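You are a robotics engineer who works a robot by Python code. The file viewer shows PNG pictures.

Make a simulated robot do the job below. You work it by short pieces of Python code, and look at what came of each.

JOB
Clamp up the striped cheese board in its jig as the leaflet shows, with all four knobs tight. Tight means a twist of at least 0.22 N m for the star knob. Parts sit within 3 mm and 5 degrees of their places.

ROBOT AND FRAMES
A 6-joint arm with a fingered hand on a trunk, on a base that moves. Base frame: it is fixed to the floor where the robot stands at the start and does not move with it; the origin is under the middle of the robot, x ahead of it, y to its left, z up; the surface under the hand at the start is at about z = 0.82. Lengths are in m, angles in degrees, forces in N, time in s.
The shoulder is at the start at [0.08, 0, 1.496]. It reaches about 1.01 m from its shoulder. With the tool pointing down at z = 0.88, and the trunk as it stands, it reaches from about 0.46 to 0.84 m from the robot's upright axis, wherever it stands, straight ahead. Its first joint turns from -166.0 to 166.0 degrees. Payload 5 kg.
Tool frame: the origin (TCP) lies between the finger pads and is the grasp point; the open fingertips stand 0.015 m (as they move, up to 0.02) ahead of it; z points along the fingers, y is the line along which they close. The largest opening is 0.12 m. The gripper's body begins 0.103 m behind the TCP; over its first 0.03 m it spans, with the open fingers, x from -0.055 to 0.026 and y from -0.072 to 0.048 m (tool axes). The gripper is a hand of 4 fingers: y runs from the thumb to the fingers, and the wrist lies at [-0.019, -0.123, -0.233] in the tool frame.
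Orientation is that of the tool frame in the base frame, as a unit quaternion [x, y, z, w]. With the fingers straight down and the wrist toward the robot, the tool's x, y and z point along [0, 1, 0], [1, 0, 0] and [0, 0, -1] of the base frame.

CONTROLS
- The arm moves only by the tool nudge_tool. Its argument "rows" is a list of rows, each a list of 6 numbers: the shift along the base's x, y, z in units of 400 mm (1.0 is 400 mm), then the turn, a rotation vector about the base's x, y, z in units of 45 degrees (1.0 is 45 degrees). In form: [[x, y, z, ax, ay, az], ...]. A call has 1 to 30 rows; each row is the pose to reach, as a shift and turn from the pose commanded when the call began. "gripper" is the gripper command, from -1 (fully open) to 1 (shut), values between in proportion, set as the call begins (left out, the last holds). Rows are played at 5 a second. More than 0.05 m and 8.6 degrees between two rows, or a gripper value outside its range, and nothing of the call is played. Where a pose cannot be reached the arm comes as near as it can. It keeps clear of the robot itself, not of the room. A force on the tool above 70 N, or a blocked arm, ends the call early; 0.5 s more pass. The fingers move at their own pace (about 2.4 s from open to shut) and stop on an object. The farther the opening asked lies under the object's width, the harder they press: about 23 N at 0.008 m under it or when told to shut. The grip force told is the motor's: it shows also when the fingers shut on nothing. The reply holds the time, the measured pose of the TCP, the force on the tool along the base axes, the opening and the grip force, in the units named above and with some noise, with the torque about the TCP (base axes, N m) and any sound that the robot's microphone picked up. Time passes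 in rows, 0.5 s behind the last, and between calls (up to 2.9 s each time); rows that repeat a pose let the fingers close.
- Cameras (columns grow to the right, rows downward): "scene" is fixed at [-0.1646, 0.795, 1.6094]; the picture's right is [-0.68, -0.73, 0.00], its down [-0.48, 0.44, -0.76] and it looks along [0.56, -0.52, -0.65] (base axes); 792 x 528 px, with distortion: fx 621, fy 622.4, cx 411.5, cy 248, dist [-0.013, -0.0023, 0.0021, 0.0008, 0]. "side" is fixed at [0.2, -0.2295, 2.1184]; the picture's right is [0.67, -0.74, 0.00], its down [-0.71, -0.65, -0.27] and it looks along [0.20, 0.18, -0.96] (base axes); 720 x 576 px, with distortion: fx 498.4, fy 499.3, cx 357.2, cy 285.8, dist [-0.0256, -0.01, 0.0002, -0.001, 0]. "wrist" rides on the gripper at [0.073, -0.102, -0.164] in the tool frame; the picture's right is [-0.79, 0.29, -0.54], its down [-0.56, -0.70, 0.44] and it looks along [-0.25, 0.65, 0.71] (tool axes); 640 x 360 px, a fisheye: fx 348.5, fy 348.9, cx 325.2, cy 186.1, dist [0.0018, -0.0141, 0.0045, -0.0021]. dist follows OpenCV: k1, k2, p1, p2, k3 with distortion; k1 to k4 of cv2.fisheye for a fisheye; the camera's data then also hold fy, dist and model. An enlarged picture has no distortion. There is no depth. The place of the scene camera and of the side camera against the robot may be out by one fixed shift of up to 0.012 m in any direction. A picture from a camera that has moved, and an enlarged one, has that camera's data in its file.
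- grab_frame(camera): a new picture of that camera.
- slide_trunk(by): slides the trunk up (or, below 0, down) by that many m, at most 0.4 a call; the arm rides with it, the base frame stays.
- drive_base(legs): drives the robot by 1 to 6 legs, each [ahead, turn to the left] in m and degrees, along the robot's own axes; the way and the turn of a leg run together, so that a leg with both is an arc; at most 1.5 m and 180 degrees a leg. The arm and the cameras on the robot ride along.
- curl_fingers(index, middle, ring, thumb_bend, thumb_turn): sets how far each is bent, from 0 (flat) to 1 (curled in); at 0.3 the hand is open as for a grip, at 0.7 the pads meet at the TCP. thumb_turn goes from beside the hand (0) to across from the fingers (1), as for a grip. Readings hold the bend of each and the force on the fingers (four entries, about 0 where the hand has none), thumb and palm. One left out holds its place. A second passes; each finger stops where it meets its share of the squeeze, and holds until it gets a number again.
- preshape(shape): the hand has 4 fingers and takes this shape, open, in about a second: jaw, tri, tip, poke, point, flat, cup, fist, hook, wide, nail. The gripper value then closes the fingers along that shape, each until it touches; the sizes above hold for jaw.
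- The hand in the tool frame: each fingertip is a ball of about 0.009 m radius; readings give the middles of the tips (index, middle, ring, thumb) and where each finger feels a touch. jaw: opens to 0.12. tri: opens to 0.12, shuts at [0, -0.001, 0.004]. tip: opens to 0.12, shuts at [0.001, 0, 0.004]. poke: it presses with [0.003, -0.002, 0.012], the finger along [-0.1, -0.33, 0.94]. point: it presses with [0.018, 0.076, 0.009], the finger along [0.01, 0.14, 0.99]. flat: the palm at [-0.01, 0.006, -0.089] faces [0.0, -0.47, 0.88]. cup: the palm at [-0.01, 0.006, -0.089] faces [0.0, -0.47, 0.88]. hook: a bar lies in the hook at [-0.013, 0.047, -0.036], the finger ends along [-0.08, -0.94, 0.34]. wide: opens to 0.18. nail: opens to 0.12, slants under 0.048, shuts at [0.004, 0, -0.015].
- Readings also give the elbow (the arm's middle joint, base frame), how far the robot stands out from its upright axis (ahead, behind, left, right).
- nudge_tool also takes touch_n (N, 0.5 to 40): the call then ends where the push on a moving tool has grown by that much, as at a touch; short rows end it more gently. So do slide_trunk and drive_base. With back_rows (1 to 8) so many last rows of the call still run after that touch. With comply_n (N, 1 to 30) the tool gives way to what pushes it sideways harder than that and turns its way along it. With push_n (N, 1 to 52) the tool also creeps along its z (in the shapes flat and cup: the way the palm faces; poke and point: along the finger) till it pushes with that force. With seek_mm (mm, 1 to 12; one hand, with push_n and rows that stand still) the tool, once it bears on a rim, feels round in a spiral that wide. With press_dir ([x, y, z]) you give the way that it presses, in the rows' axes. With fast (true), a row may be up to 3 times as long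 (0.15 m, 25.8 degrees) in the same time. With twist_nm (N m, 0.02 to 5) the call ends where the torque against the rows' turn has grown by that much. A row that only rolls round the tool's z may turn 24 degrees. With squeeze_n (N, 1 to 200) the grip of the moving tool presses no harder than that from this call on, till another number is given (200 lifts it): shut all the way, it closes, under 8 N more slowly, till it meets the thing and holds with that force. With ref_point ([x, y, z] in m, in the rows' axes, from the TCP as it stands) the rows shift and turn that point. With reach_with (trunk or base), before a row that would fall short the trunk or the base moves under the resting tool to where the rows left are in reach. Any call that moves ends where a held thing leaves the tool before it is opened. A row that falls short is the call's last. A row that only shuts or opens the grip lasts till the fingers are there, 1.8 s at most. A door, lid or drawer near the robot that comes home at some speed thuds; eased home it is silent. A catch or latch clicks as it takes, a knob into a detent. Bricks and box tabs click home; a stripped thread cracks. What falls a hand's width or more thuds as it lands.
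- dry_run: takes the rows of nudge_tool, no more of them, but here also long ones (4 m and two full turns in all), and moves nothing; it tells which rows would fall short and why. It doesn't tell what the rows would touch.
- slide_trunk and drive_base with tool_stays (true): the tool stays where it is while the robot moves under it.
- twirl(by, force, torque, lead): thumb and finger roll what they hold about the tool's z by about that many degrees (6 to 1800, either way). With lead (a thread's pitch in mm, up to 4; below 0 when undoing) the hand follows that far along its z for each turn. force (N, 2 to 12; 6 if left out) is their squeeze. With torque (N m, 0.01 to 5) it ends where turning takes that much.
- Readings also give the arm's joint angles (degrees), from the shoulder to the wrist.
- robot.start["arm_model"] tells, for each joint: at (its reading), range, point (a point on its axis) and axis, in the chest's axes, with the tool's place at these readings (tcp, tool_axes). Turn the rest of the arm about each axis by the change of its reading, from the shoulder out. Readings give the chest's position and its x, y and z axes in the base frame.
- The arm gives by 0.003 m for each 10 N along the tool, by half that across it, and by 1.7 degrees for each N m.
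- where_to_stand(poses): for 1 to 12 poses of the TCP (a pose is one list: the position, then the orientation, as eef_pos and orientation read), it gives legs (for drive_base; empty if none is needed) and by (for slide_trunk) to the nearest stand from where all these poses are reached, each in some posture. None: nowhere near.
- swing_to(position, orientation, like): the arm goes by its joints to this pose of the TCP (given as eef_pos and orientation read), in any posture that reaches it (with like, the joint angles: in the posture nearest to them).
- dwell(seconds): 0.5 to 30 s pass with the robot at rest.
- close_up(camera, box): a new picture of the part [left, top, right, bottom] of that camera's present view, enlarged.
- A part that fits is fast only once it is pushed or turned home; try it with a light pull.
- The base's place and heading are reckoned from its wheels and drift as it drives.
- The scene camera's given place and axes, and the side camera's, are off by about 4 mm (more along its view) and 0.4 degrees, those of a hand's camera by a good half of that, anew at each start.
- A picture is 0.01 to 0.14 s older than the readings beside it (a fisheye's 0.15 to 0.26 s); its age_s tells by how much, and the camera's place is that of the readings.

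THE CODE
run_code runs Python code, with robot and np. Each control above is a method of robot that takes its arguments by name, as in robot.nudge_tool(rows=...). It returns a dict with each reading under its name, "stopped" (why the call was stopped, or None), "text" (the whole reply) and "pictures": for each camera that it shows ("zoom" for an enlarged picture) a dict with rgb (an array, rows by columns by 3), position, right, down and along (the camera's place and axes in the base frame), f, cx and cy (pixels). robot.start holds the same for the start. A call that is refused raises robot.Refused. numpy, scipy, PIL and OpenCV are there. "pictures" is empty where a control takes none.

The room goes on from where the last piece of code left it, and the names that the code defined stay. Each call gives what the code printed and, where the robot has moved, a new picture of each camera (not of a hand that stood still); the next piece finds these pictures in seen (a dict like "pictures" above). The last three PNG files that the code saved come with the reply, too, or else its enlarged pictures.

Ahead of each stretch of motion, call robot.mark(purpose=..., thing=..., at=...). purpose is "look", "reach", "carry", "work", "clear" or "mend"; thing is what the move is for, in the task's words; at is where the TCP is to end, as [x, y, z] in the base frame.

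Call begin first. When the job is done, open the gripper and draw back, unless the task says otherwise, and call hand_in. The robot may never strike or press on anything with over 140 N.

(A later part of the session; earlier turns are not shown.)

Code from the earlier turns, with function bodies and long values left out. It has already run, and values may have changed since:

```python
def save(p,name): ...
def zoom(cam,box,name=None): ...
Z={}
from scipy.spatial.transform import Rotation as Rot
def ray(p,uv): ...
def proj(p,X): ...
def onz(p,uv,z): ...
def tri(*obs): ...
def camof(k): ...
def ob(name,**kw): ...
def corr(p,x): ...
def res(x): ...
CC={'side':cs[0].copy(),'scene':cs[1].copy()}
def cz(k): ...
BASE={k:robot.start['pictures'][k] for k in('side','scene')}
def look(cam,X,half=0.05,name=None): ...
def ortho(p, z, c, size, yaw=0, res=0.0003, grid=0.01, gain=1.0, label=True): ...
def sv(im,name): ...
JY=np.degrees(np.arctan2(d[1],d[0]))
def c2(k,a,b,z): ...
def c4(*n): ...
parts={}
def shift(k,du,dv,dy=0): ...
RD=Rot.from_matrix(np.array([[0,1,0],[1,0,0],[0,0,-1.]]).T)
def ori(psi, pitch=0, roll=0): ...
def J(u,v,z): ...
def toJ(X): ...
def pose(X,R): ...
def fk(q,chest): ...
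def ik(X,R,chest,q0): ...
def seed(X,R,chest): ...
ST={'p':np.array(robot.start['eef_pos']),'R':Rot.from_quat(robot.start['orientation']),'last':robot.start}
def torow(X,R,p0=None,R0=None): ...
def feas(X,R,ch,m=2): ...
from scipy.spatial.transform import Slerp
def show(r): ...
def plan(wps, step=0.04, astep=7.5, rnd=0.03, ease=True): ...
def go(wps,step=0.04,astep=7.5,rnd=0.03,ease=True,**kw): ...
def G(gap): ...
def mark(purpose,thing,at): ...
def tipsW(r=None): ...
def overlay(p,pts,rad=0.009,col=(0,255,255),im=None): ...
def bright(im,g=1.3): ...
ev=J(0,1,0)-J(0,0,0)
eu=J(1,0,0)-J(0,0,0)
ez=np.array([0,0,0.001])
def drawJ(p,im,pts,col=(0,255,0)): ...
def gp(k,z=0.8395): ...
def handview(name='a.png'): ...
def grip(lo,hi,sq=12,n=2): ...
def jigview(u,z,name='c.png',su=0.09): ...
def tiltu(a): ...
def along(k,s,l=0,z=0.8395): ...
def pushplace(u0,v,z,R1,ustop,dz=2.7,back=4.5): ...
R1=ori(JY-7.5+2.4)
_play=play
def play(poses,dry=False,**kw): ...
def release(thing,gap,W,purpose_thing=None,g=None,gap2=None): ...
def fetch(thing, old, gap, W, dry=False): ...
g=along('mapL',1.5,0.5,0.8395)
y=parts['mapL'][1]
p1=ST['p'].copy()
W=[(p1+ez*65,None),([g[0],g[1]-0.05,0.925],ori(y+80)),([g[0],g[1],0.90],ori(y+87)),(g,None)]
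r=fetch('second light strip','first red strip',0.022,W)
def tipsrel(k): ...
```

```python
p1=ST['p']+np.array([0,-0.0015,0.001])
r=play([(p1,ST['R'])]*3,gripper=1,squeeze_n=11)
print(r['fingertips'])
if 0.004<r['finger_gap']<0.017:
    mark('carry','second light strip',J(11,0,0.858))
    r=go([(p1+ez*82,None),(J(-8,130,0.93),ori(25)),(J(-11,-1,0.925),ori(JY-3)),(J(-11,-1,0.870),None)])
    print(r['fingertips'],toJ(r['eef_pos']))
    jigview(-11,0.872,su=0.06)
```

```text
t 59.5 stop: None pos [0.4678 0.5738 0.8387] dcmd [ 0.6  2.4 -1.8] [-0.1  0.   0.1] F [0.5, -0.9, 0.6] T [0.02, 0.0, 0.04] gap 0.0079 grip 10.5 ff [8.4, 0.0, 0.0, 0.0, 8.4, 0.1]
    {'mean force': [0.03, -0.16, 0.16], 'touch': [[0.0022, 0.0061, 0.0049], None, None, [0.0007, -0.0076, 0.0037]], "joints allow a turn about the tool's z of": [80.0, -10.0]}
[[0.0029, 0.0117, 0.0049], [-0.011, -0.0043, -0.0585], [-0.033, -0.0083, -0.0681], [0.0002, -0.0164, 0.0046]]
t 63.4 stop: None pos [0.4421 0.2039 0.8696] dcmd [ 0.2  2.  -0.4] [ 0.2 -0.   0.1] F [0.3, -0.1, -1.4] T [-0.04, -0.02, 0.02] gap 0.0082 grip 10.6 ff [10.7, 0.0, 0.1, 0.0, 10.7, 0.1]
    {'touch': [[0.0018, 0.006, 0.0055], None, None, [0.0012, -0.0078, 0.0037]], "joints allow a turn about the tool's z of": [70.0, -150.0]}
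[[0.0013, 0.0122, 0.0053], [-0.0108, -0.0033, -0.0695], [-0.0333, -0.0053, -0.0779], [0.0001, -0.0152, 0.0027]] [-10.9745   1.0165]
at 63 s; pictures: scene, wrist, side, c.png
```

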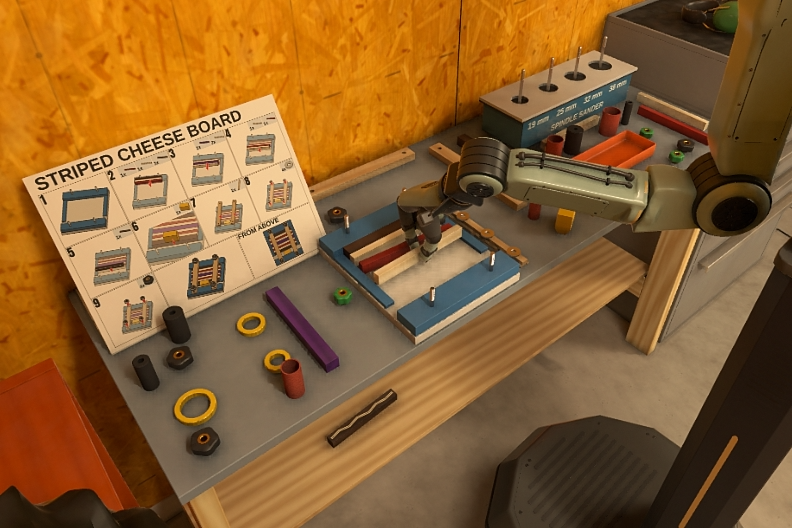

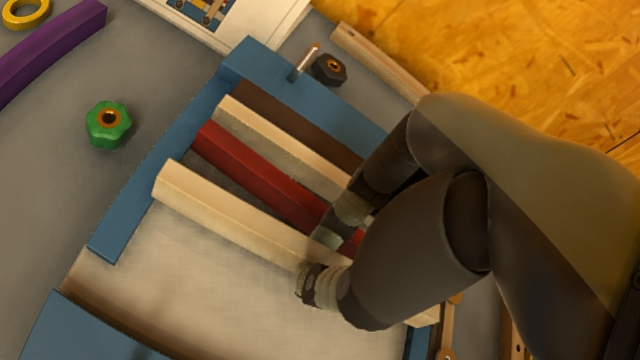

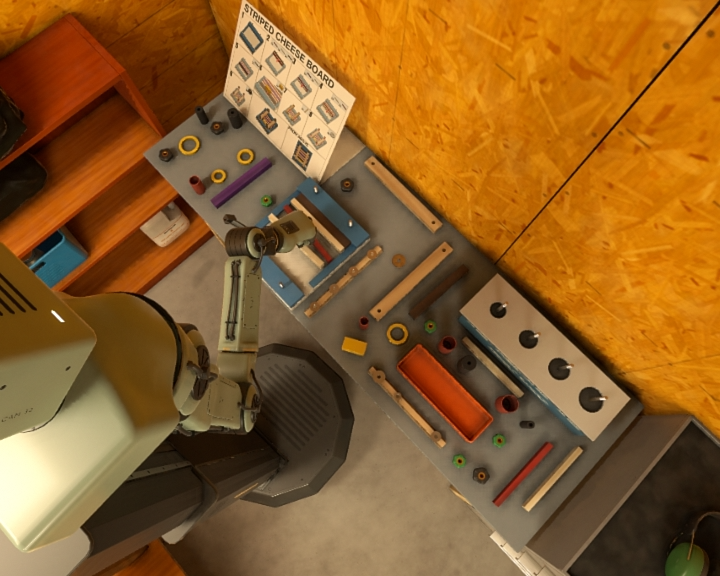

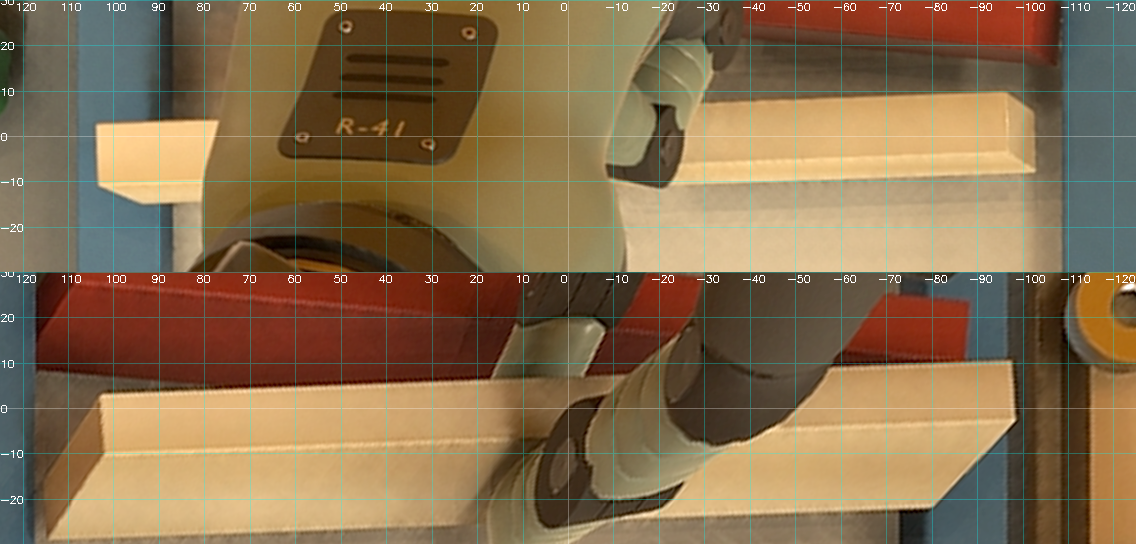

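```python
r=pushplace(-11,-2.5,0.858,ori(JY-5),14,back=5.5)
jigview(40,0.859,su=0.10)
```

```text
t 65.4 stop: None pos [0.4404 0.2016 0.859 ] dcmd [-24.4   2.9   3.7] [ 0.2 -0.4 -0.1] F [3.9, -0.9, 9.8] T [-0.02, -0.06, 0.01] gap 0.0082 grip 10.7 ff [14.2, 0.0, 0.0, 0.1, 10.5, 0.0]
    {'touch': [[0.0028, 0.0068, 0.0045], None, None, [0.0006, -0.0067, 0.0031]], "joints allow a turn about the tool's z of": [70.0, -160.0], 'a touch in row 4; it went on from row 13': ''}
[-12.5047  -1.3998]
at 65 s; pictures: scene, wrist, side, c.png
```

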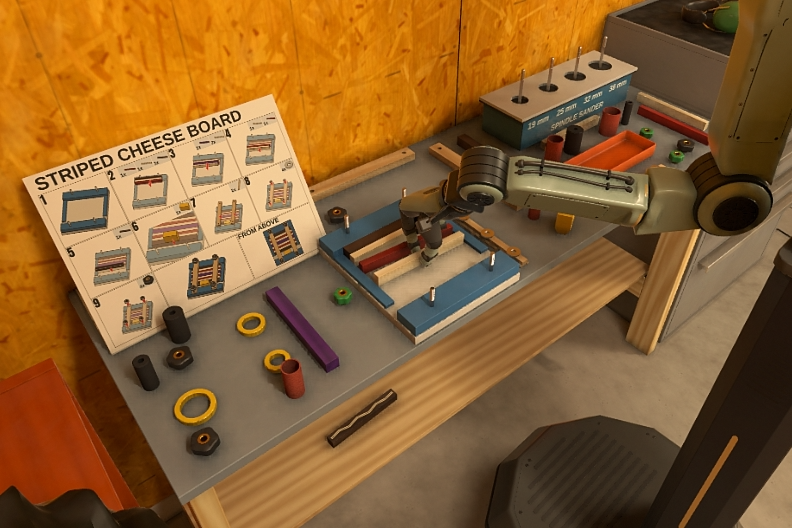

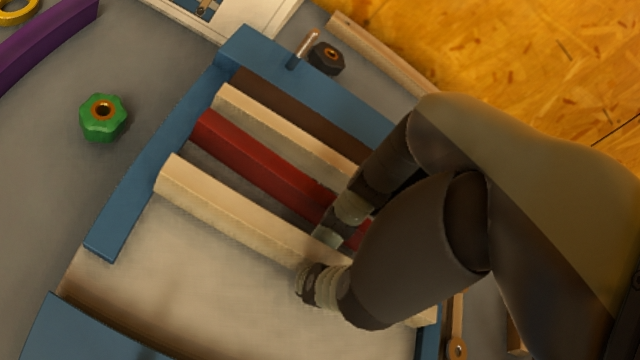

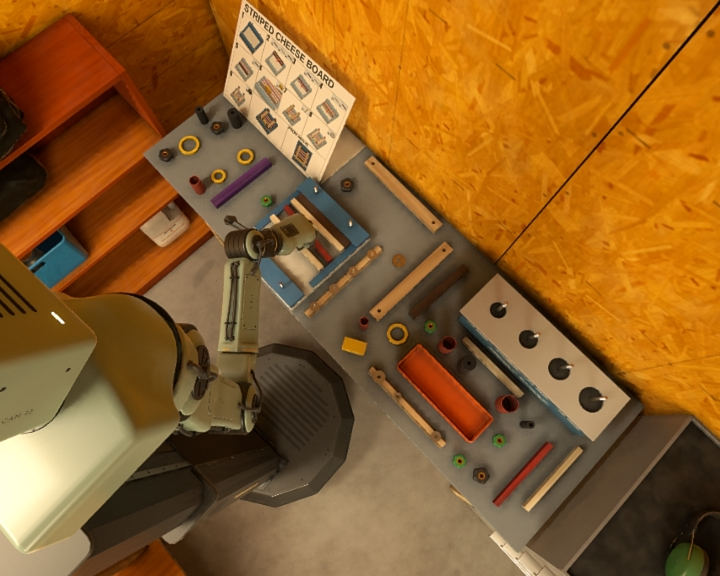

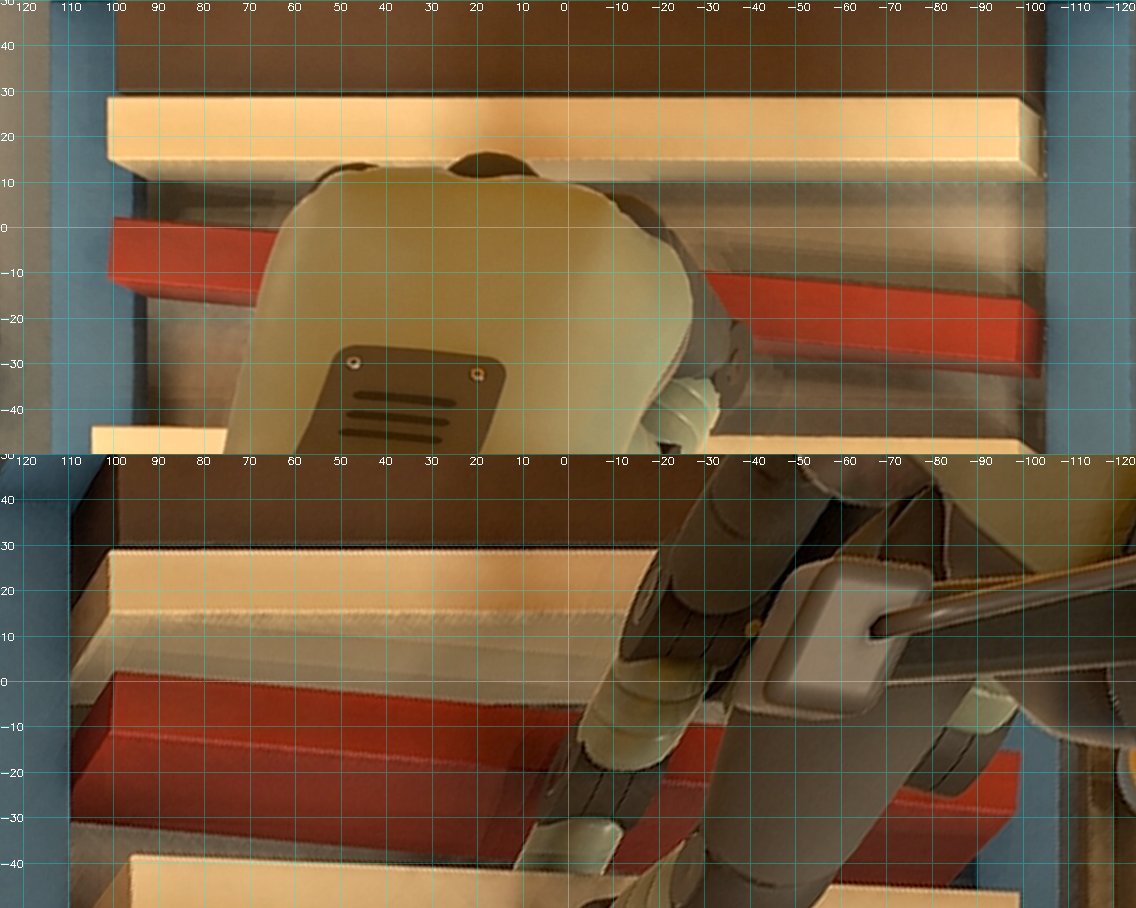

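```python
ST['p']=np.array(ST['last']['eef_pos'])-ez*3-eu*0.6
mark('mend','second light strip',J(-12,-3.3,0.866))
R1=tiltu(-2.2)*ST['R'];p0=ST['p'].copy()
r=play([(p0+ez*5,ST['R']),(p0+ez*9.5-ev*1,R1),(p0+ez*10-ev*2,R1)])
print(toJ(r['eef_pos']));jigview(-11,0.869,su=0.06)
```

```text
t 66.3 stop: None pos [0.438  0.2006 0.8645] dcmd [-1.7  1.  -1.5] [ 0.1 -0.2 -0.2] F [0.6, -0.1, -0.8] T [0.0, 0.02, -0.04] gap 0.008 grip 10.9 ff [10.9, 0.0, 0.0, 0.0, 11.0, 0.0]
    {'touch': [[0.0026, 0.0058, 0.0044], None, None, [0.0007, -0.0082, 0.0044]], "joints allow a turn about the tool's z of": [60.0, -150.0]}
[-14.8265  -2.5699]
at 66 s; pictures: scene, wrist, side, c.png
```

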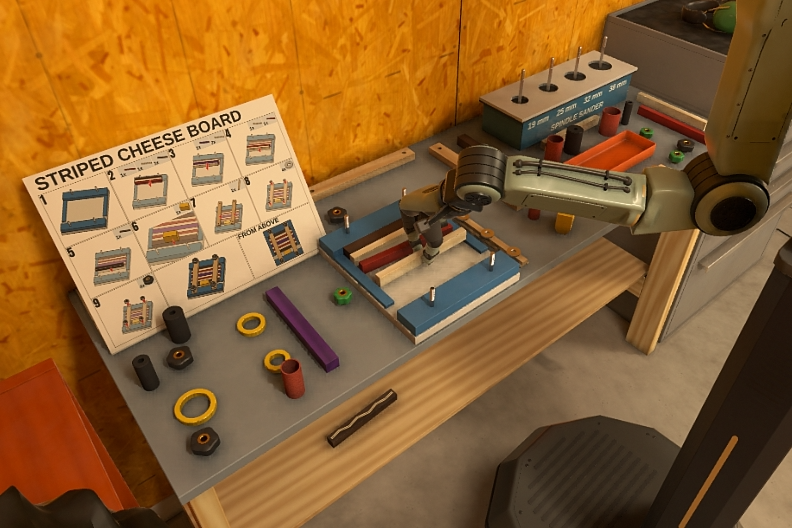

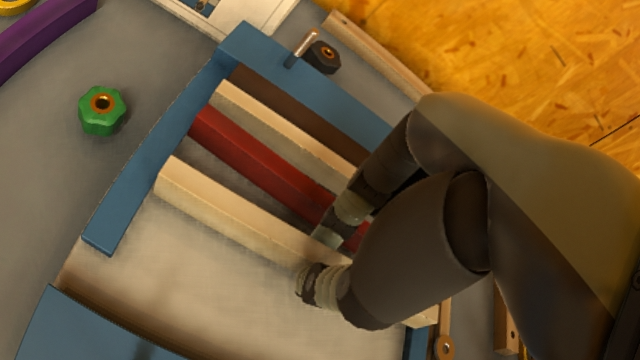

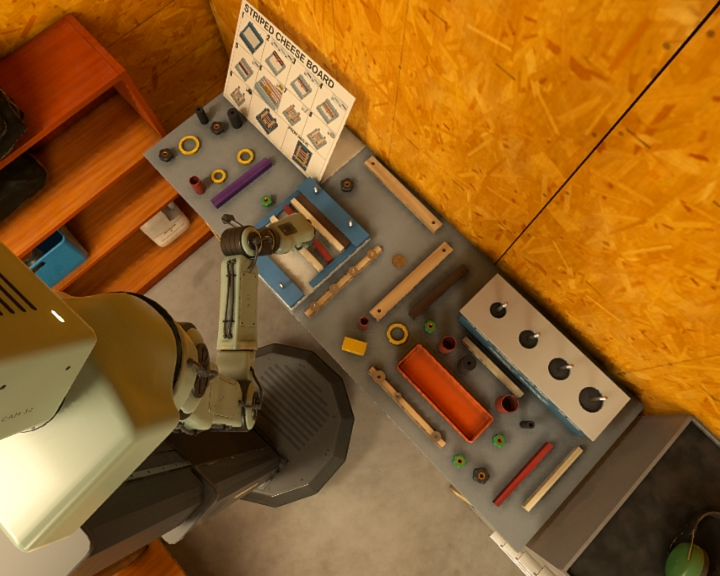

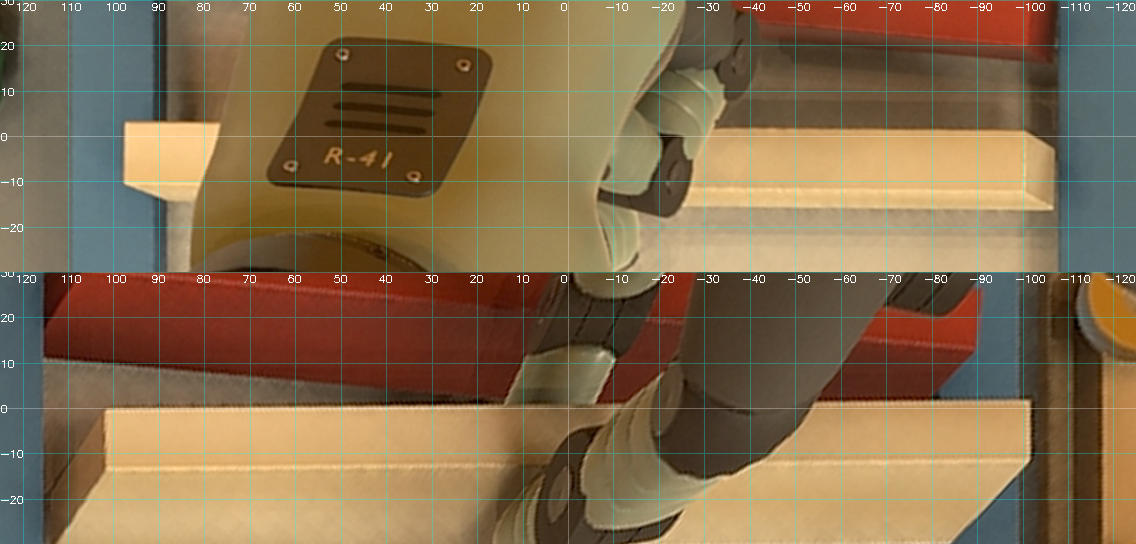

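```python
mark('carry','second light strip',J(9,-2,0.856))
u0,v0=toJ(ST['p']);R0=ST['R'];R1=tiltu(1.4)*R0
ST['p']=ST['p'];z=0.8587;v=v0+1.1
P=[(J(u0,v,0.8655),R0),(J(u0,v,0.863),R0),(J(u0+1,v,0.8605),tiltu(0.7)*R0),(J(u0+3,v,z),R1)]
P+=[(J(u,v,z),R1) for u in(-5,0,5,8.5,11,12.5,14,15.5,17)]+[(J(13.5,v,z-0.0008),R1),(J(11.5,v,z-0.0027),R1)]
r=play(P,touch_n=2.5,back_rows=2);print(toJ(r['eef_pos']))
jigview(25,0.859,su=0.10)
```

```text
t 70.2 stop: None pos [0.4656 0.1999 0.8549] dcmd [ 1.3  0.9 -1.1] [-0.  -0.3 -0.1] F [0.1, 0.1, 2.8] T [-0.01, -0.04, -0.04] gap 0.0079 grip 10.9 ff [12.5, 0.0, 0.0, 0.1, 10.7, 0.0]
    {'touch': [[0.0033, 0.0057, 0.0055], None, None, [0.0009, -0.0087, 0.0027]], "joints allow a turn about the tool's z of": [80.0, -160.0], 'a touch in row 14; it went on from row 15': ''}
[12.7524 -1.283 ]
at 70 s; pictures: scene, wrist, side, c.png
```

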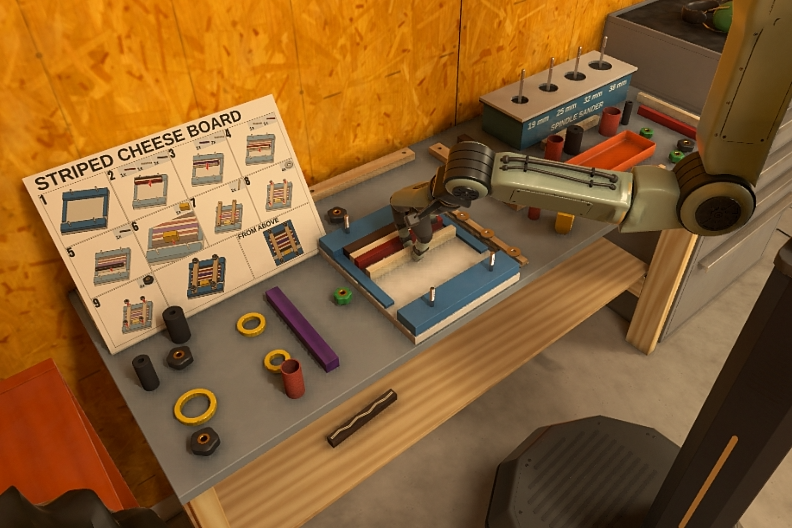

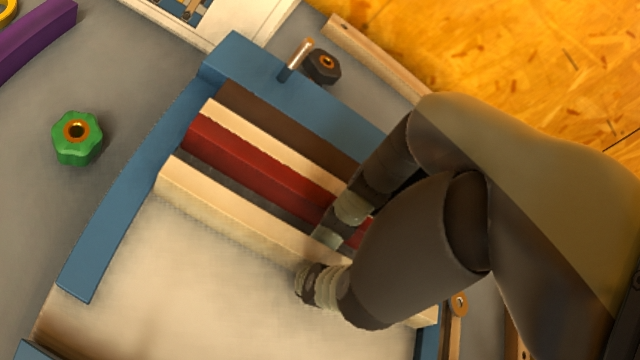

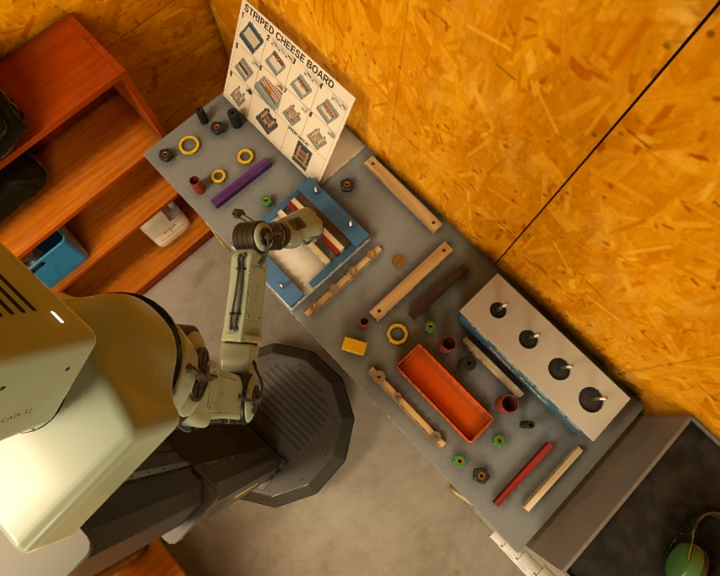

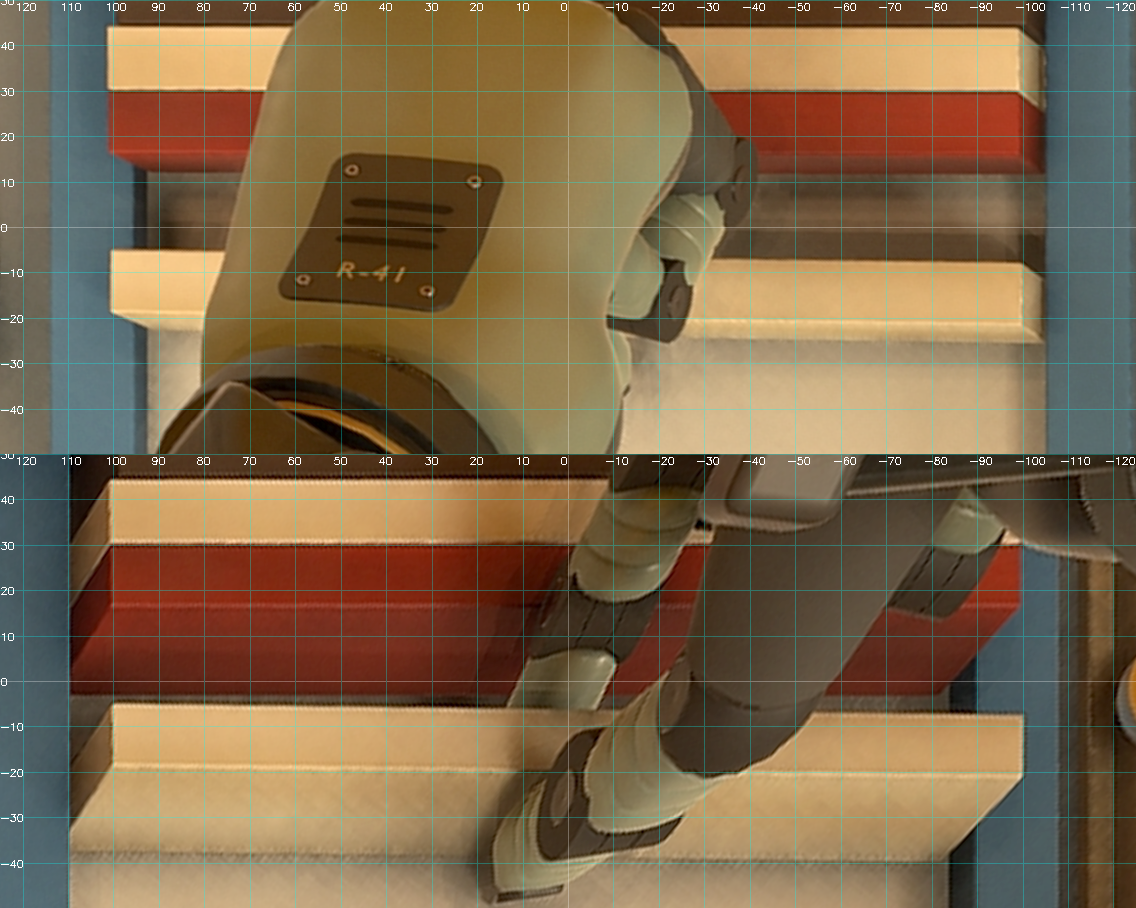

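```python
p1=ST['p'].copy();R=ST['R']
mark('clear','second light strip',p1+ez*35)
r=play([(p1-eu*1,R),(p1-eu*1.5+ez*1,R),(p1-eu*1.5+ez*10,R),(p1-eu*1.5+ez*35,R)],gripper=G(0.019))
g=along('pur',1.5,0,0.8395);y=parts['pur'][1];p1=ST['p'].copy()
mark('reach','purple strip',g)
r=go([(p1+ez*32+ev*20,ori(5)),([g[0],g[1]-0.04,0.92],ori(y+78)),([g[0],g[1],0.89],ori(y+86)),(g,None)],gripper=G(0.033))
print(tipsrel('pur'));handview();jigview(25,0.859,su=0.10)
```

```text
t 71.4 stop: None pos [0.4621 0.1984 0.8906] dcmd [-2.  -1.6  0.7] [-0.1 -0.2 -0.1] F [0.4, -0.1, 0.1] T [-0.04, 0.06, 0.01] gap 0.0191 grip 0.0 ff [0.1, 0.1, 0.0, 0.0, 0.0, 0.0]
    {"joints allow a turn about the tool's z of": [60.0, -140.0]}
t 74.9 stop: None pos [0.47   0.4513 0.8402] dcmd [-1.2 -1.5  0.7] [-0.1  0.2  0.2] F [-0.5, -0.7, -0.6] T [0.01, 0.0, -0.02] gap 0.0307 grip 0.0 ff [0.0, 0.0, 0.0, 0.0, 0.0, 0.1]
    {"joints allow a turn about the tool's z of": [130.0, -50.0]}
[[  1.806   23.0369   0.8354]
 [ -1.7939 -28.3355   0.8364]]
at 75 s; pictures: scene, wrist, side, a.png, c.png
```

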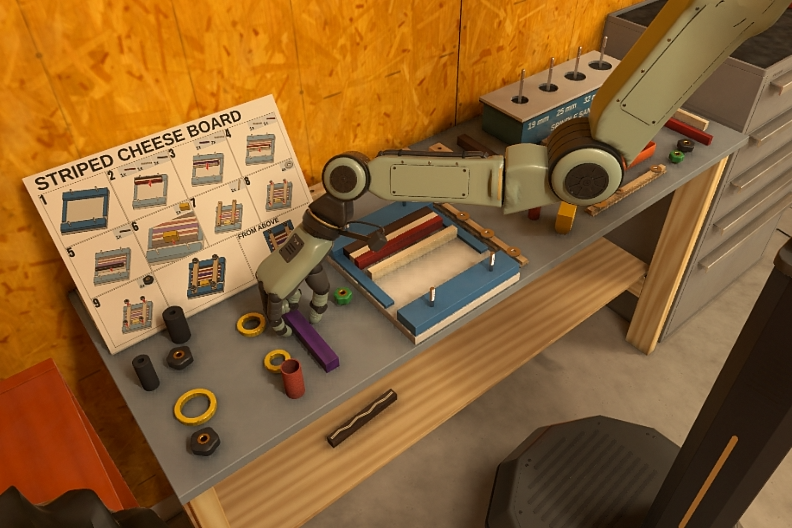

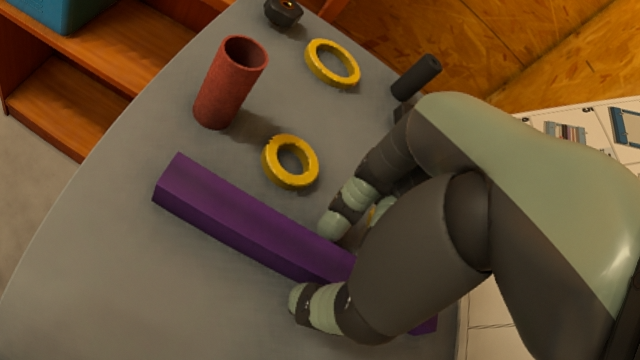

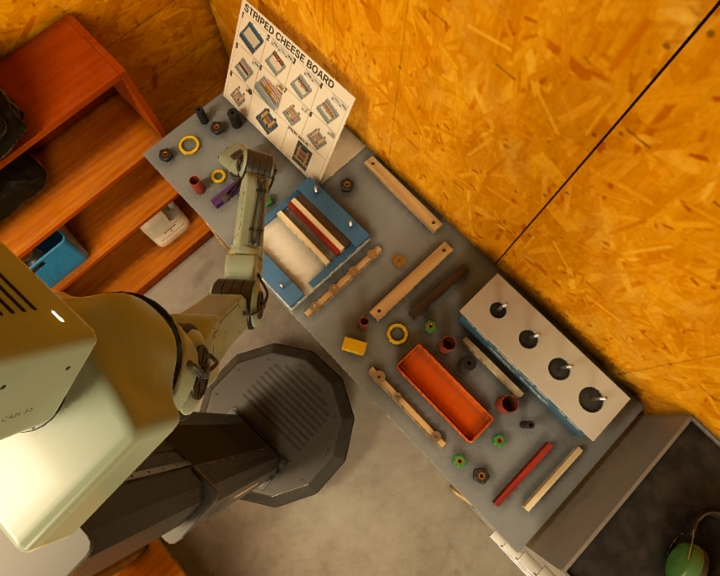

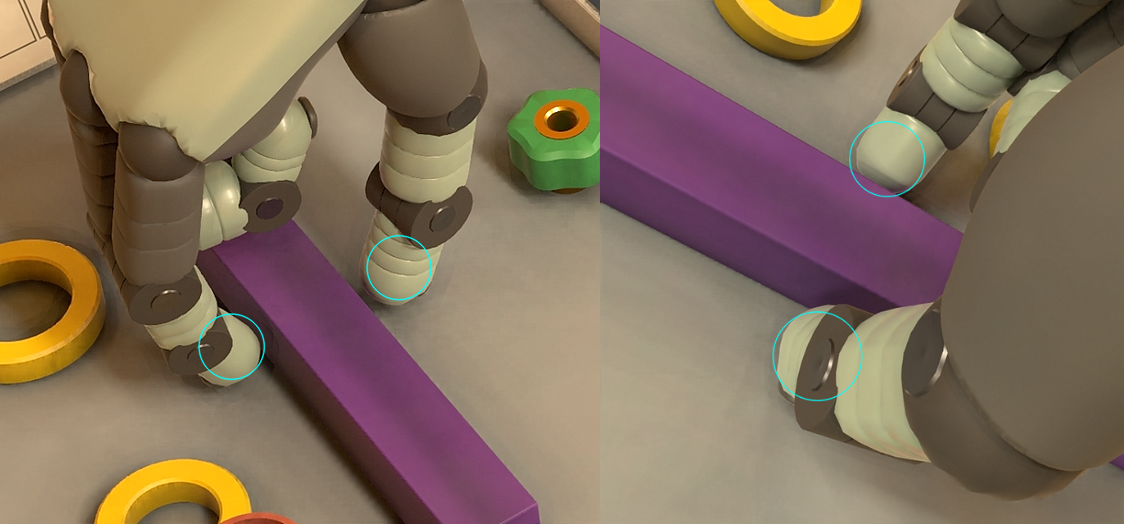

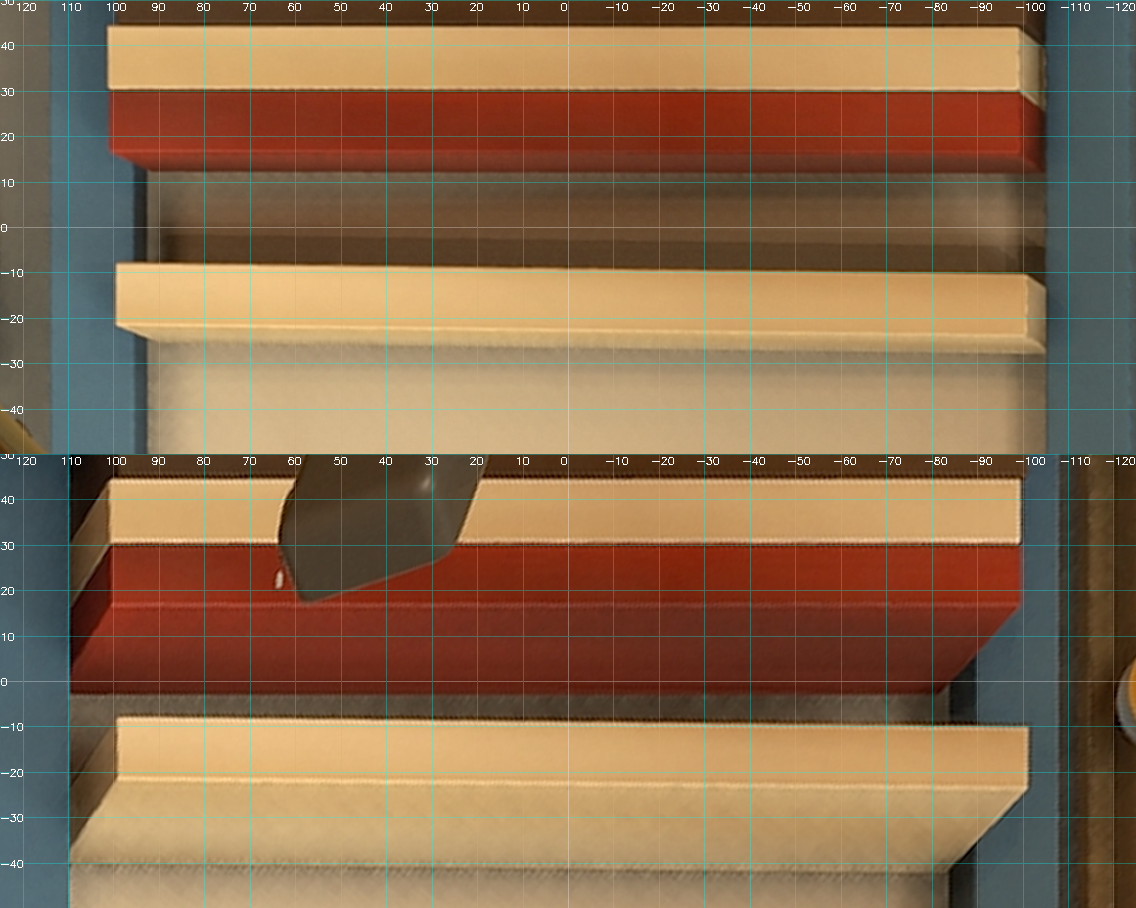

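```python
p1=ST['p']+np.array([0,0.002,-0.0007])
r=play([(p1,ST['R'])]*3,gripper=1,squeeze_n=11)
print(r['fingertips'])
if 0.014<r['finger_gap']<0.026:
    mark('carry','purple strip',J(-8,0,0.857))
    r=go([(p1+ez*82,None),(J(-28,100,0.93),ori(25)),(J(-34,-2,0.925),ori(JY-4)),(J(-34,-2,0.870),None)])
    print(r['fingertips'],toJ(r['eef_pos']))
    jigview(-34,0.872,su=0.06)
```

```text
t 75.9 stop: None pos [0.4705 0.4537 0.8386] dcmd [-0.7 -1.1 -0.2] [-0.1  0.1  0.2] F [0.7, -0.8, -0.2] T [0.0, 0.03, 0.02] gap 0.0208 grip 10.6 ff [8.2, 0.0, 0.0, 0.0, 8.2, 0.0]
    {'mean force': [-0.07, -0.09, 0.27], 'touch': [[0.0009, 0.0112, 0.0048], None, None, [0.0007, -0.0136, 0.0033]], "joints allow a turn about the tool's z of": [130.0, -50.0]}
[[0.0014, 0.0176, 0.0052], [-0.011, -0.0047, -0.0574], [-0.0331, -0.0073, -0.0688], [-0.0001, -0.0208, 0.0032]]
t 79.8 stop: None pos [0.417  0.2021 0.8704] dcmd [-1.9 -0.4  0.4] [-0.1  0.2  0.1] F [0.5, -0.1, -1.0] T [-0.01, 0.02, -0.02] gap 0.0192 grip 10.9 ff [10.0, 0.0, 0.1, 0.0, 9.9, 0.0]
    {'touch': [[0.0011, 0.0106, 0.005], None, None, [0.0, -0.0122, 0.0024]], "joints allow a turn about the tool's z of": [60.0, -150.0]}
[[0.0004, 0.0166, 0.0054], [-0.0107, -0.0017, -0.0697], [-0.0327, -0.0051, -0.0777], [-0.0001, -0.0205, 0.0036]] [-35.88    -2.5841]
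at 80 s; pictures: scene, wrist, side, c.png
```

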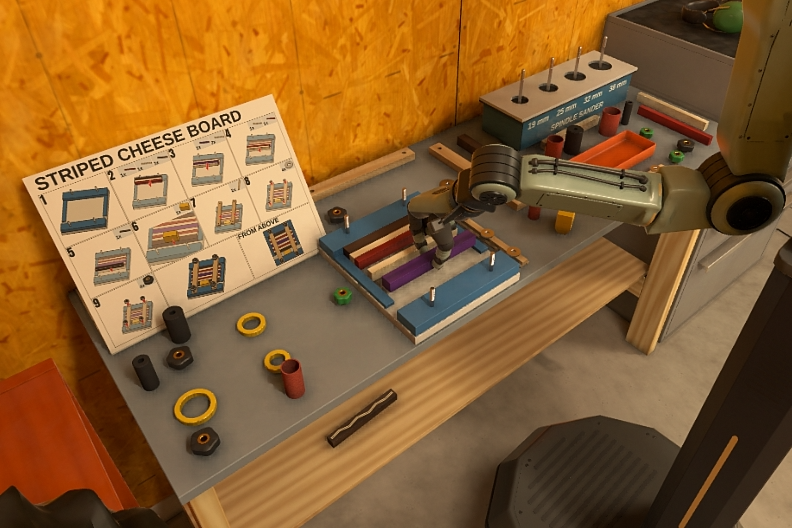

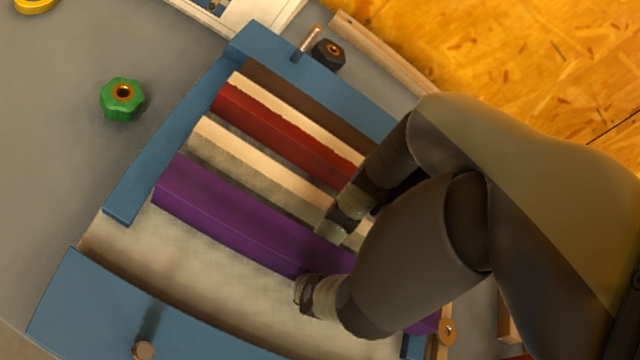

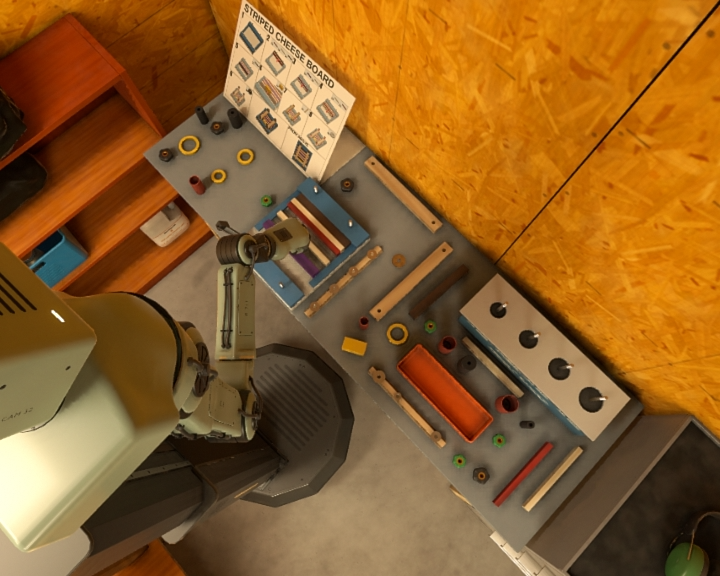

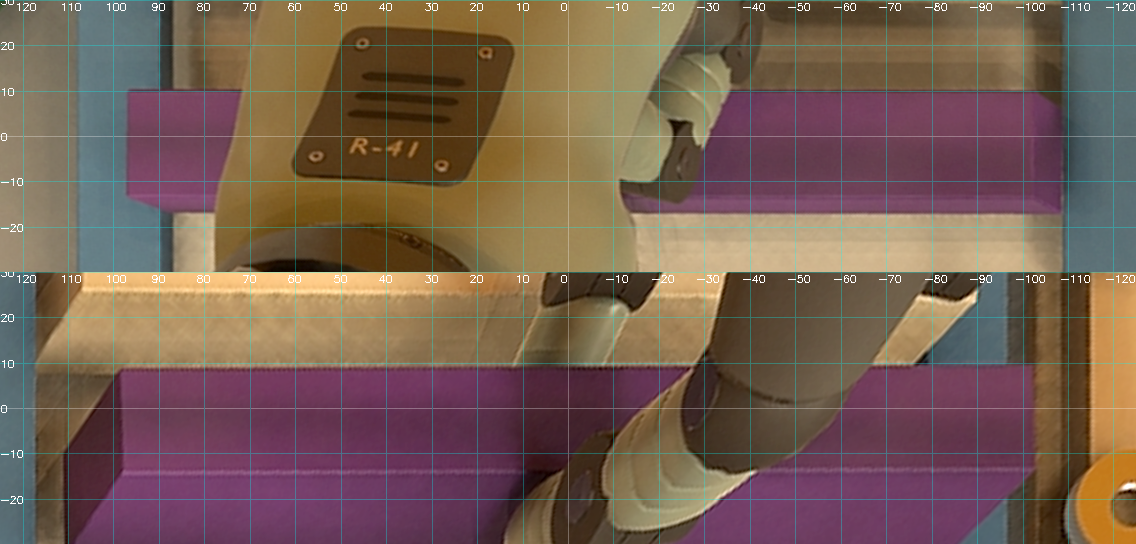

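```python
def pushplace(u0,v,z,R1,ustop,dz=2.4,back=5.5):
    z0=ST['p'][2]
    P=[(J(u0,v,z0-0.0005),R1),(J(u0,v,z0-0.002),R1),(J(u0,v,z0-(z0-z)*0.6),R1),(J(u0+1.5,v,z),R1)]
    u=u0+1.5
    while u<ustop+2:
        u+=5 if u<ustop-10 else (3 if u<ustop-5 else 1.5);P.append((J(u,v,z),R1))
    P+=[(J(u-back*0.7,v,z-dz*0.0002),R1),(J(u-back,v,z-dz*0.001),R1)]
    r=play(P,touch_n=2.5,back_rows=2);print(toJ(r['eef_pos']));return r
r=pushplace(-34,0.4,0.8602,ST['R'],-2)
jigview(5,0.859,su=0.10)
```

```text
t 83.6 stop: None pos [0.4479 0.202  0.8577] dcmd [ 0.4 -0.9 -0.1] [-0.1  0.2  0.2] F [0.0, 0.3, -1.7] T [0.04, -0.04, -0.03] gap 0.0194 grip 11.1 ff [10.1, 0.1, 0.0, 0.0, 10.0, 0.0]
    {'touch': [[0.0013, 0.0111, 0.005], None, None, [-0.0005, -0.013, 0.003]], "joints allow a turn about the tool's z of": [70.0, -160.0], 'a touch in row 14; it went on from row 15': ''}
[-5.0528 -0.4614]
at 84 s; pictures: scene, wrist, side, c.png
```

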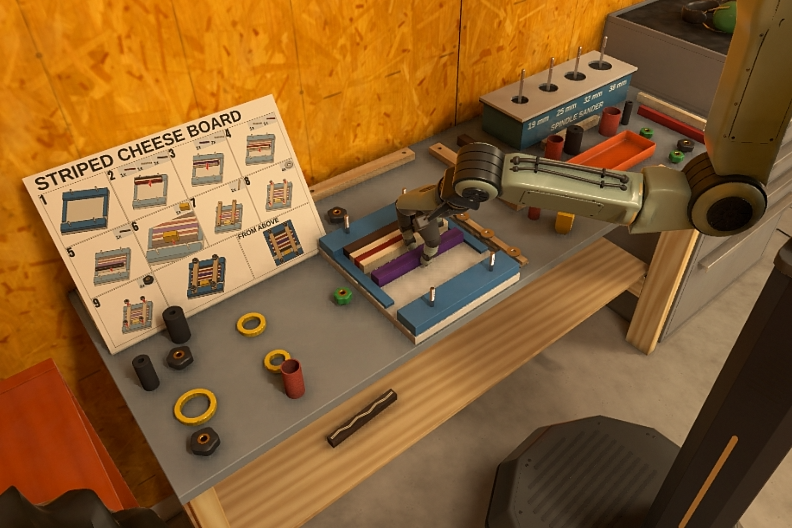

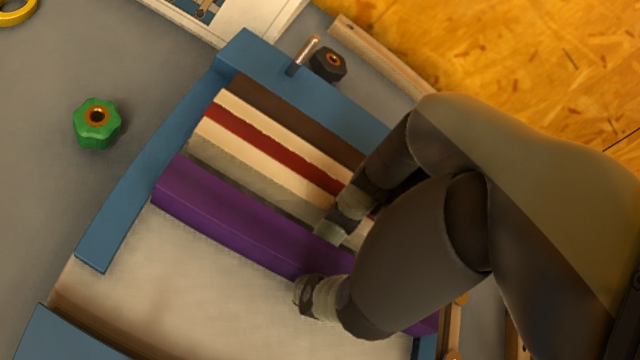

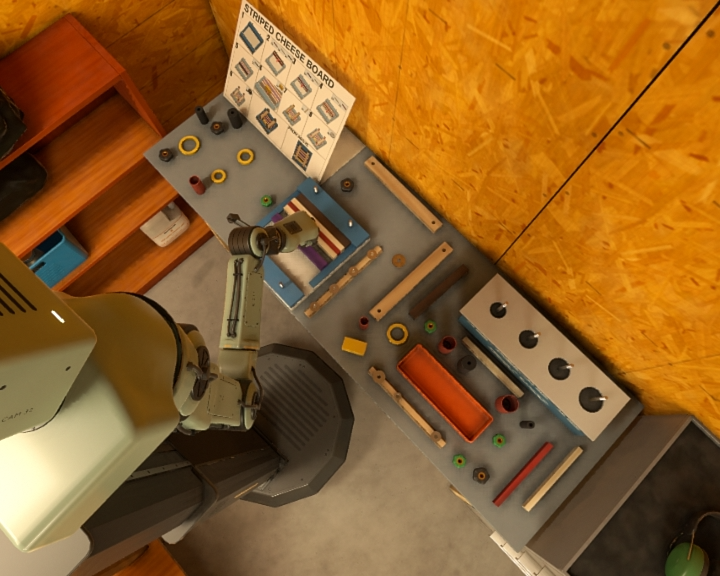

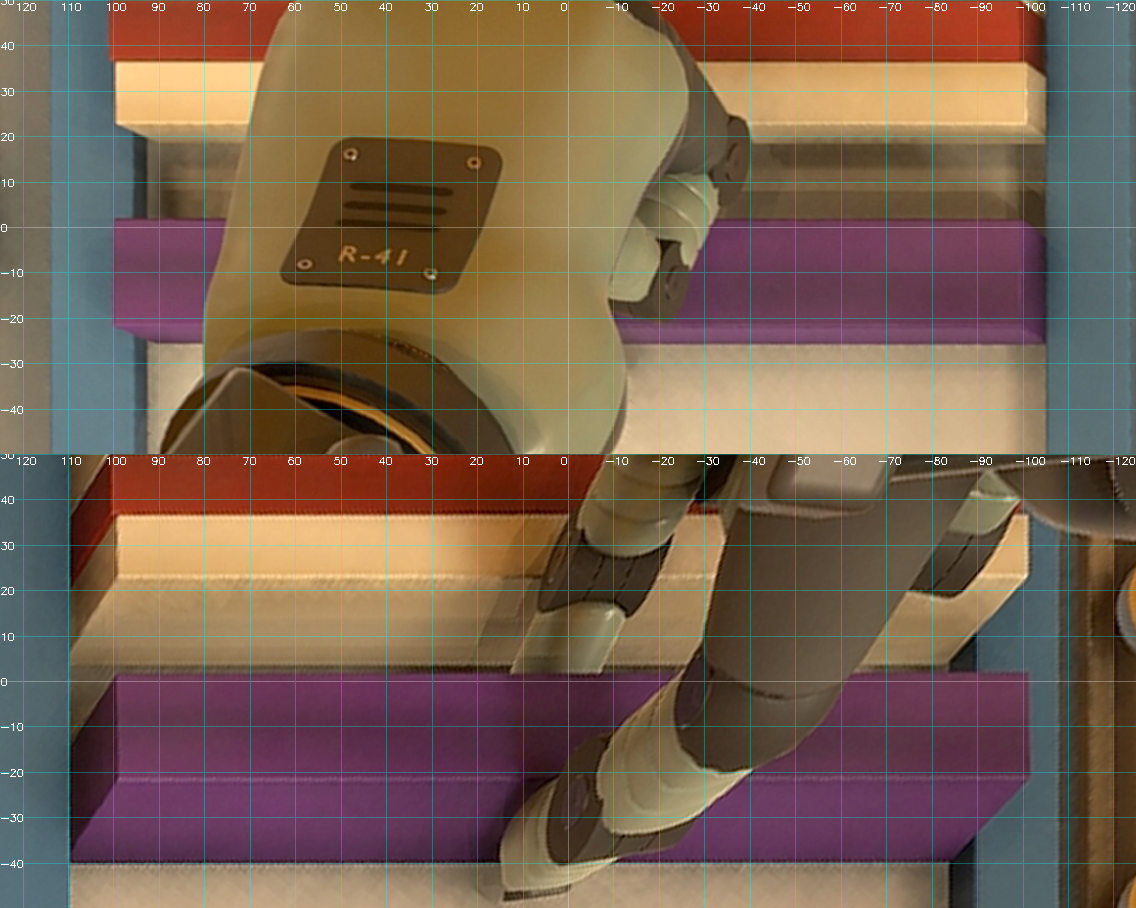

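```python
Sr=corr(Z['s_rack'],CC['side']);Cr=Z['c_rack']
c,y=parts['mapS'];a=np.radians(y-90);M=np.array([[np.cos(a),-np.sin(a)],[np.sin(a),np.cos(a)],[0,0]])
for n,s_,c_ in [('rack top corner',(240,80),(182,290)),('drum',(277,280),(434,335)),('sleeve a',(201,202),(338,382)),('sleeve b',(436,437),(607,249)),('drum s',(517,519),(689,210)),('pin1',(424,49),(187,54))]:
    X,e=tri((Sr,s_),(Cr,c_));print(n,X,e,'rel (fwd,left)',((X-c)@M*1000).round(1))
X=onz(corr(BASE['side'],CC['side']),(594,441),0.91);print(X,(X-c)@M*1000)
print(c,y)
p=look('side',c,0.12);sv(ortho(p,0.8405,c,(0.2,0.3),y-90,res=0.0003,gain=1.5),'a.png')
```

```text
rack top corner [ 0.5718 -0.2383  0.911 ] [0.001, 0.001] rel (fwd,left) [ 22.8 156.8]
drum [ 0.4944 -0.3395  0.8796] [0.0, 0.0] rel (fwd,left) [-47.2  50.3]
sleeve a [ 0.5007 -0.2714  0.8787] [0.0001, 0.0001] rel (fwd,left) [-45.8 118.7]
sleeve b [ 0.4852 -0.4751  0.8791] [0.0003, 0.0003] rel (fwd,left) [-46.6 -85.6]
drum s [ 0.4798 -0.5428  0.8785] [0.0004, 0.0004] rel (fwd,left) [ -47.1 -153.5]
pin1 [ 0.638  -0.3087  0.9856] [0.0001, 0.0001] rel (fwd,left) [93.9 91.3]
[ 0.5424 -0.6682  0.91  ] [  24.3253 -274.0494]
[ 0.5378 -0.3931  0.8405] 85.87728904126101
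at 84 s; pictures: a.png
```

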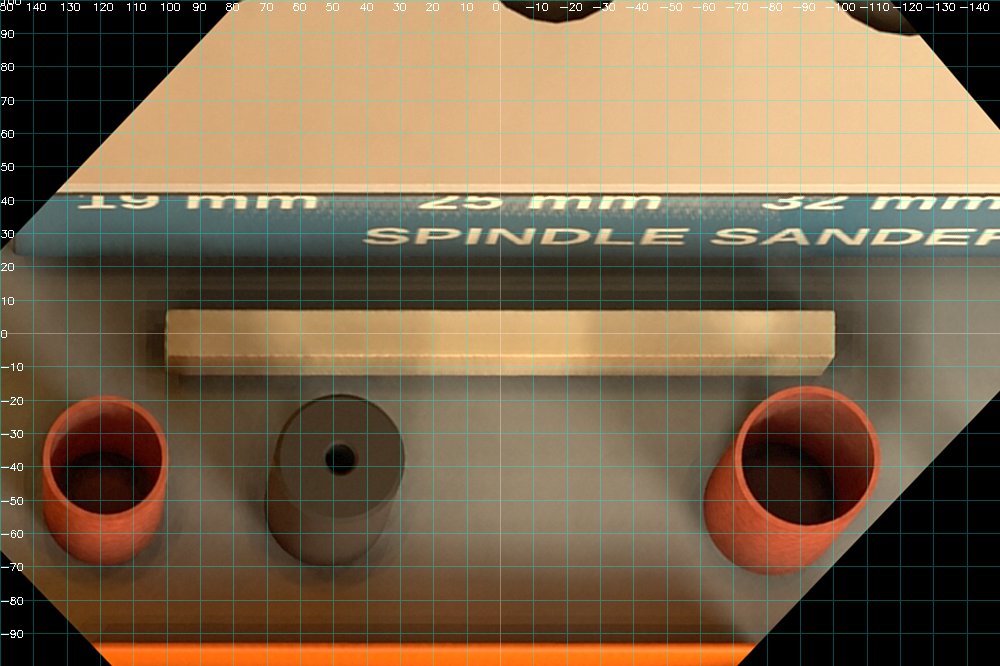

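```python
def orit(psi,th):
    # lean back by th: the upper hand moves toward the thumb's side
    return Rot.from_euler('z',psi,degrees=True)*Rot.from_euler('y',-th,degrees=True)*RD
print(orit(0,20).apply([0,0,-1]))
c,y=parts['mapS']
def dr(poses):
    t=robot.dry_run(rows=[torow(X,R) for X,R in poses])['text'];return t.split('fingertips')[0].strip()
for th in(10,15,20,25):
    print(th,'pick',dr([([0.5,0.1,0.98],ori(-4)),([c[0]-0.03,c[1],0.98],orit(-4,th)),([c[0]-0.015,c[1],0.835],orit(-4,th))]))
    for u in(-65,-35):
        print(th,u,'place',dr([([0.5,0.1,0.94],orit(-4,th)),(J(u,0,0.93),orit(JY,th)),(J(u,0,0.853),orit(JY,th))])[:250])
```

```text
[-0.342   0.      0.9397]
10 pick every row is in reach
10 -65 place would fall short: row 2, 3 (row 2: the arm would meet the robot's body; short by 0.122 m and 0.0 degrees; another posture of the arm reaches the last pose; with reach_with the robot looks for a place from which the rows are in reach)
10 -35 place every row is in reach
15 pick every row is in reach
15 -65 place would fall short: row 1, 2, 3 (row 1: the arm would meet the robot's body; short by 0.016 m and 2.0 degrees; another posture of the arm reaches the last pose; with reach_with the robot looks for a place from which the rows are in reach)
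15 -35 place would fall short: row 1, 2, 3 (row 1: the arm would meet the robot's body; short by 0.016 m and 2.0 degrees; another posture of the arm reaches the last pose; with reach_with the robot looks for a place from which the rows are in reach)
20 pick every row is in reach
20 -65 place would fall short: row 1, 2, 3 (row 1: the arm would meet the robot's body; short by 0.048 m and 7.0 degrees; another posture of the arm reaches the last pose; with reach_with the robot looks for a place from which the rows are in reach)
20 -35 place would fall short: row 1, 2, 3 (row 1: the arm would meet the robot's body; short by 0.048 m and 7.0 degrees; another posture of the arm reaches the last pose; with reach_with the robot looks for a place from which the rows are in reach)
25 pick every row is in reach
25 -65 place would fall short: row 1, 2, 3 (row 1: the arm would meet the robot's body; short by 0.062 m and 11.0 degrees; another posture of the arm reaches the last pose; with reach_with the robot looks for a place from which the rows are in reach)
25 -35 place would fall short: row 1, 2, 3 (row 1: the arm would meet the robot's body; short by 0.062 m and 11.0 degrees; another posture of the arm reaches the last pose; with reach_with the robot looks for a place from which the rows are in reach)
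at 84 s; pictures: scene, wrist, side
```

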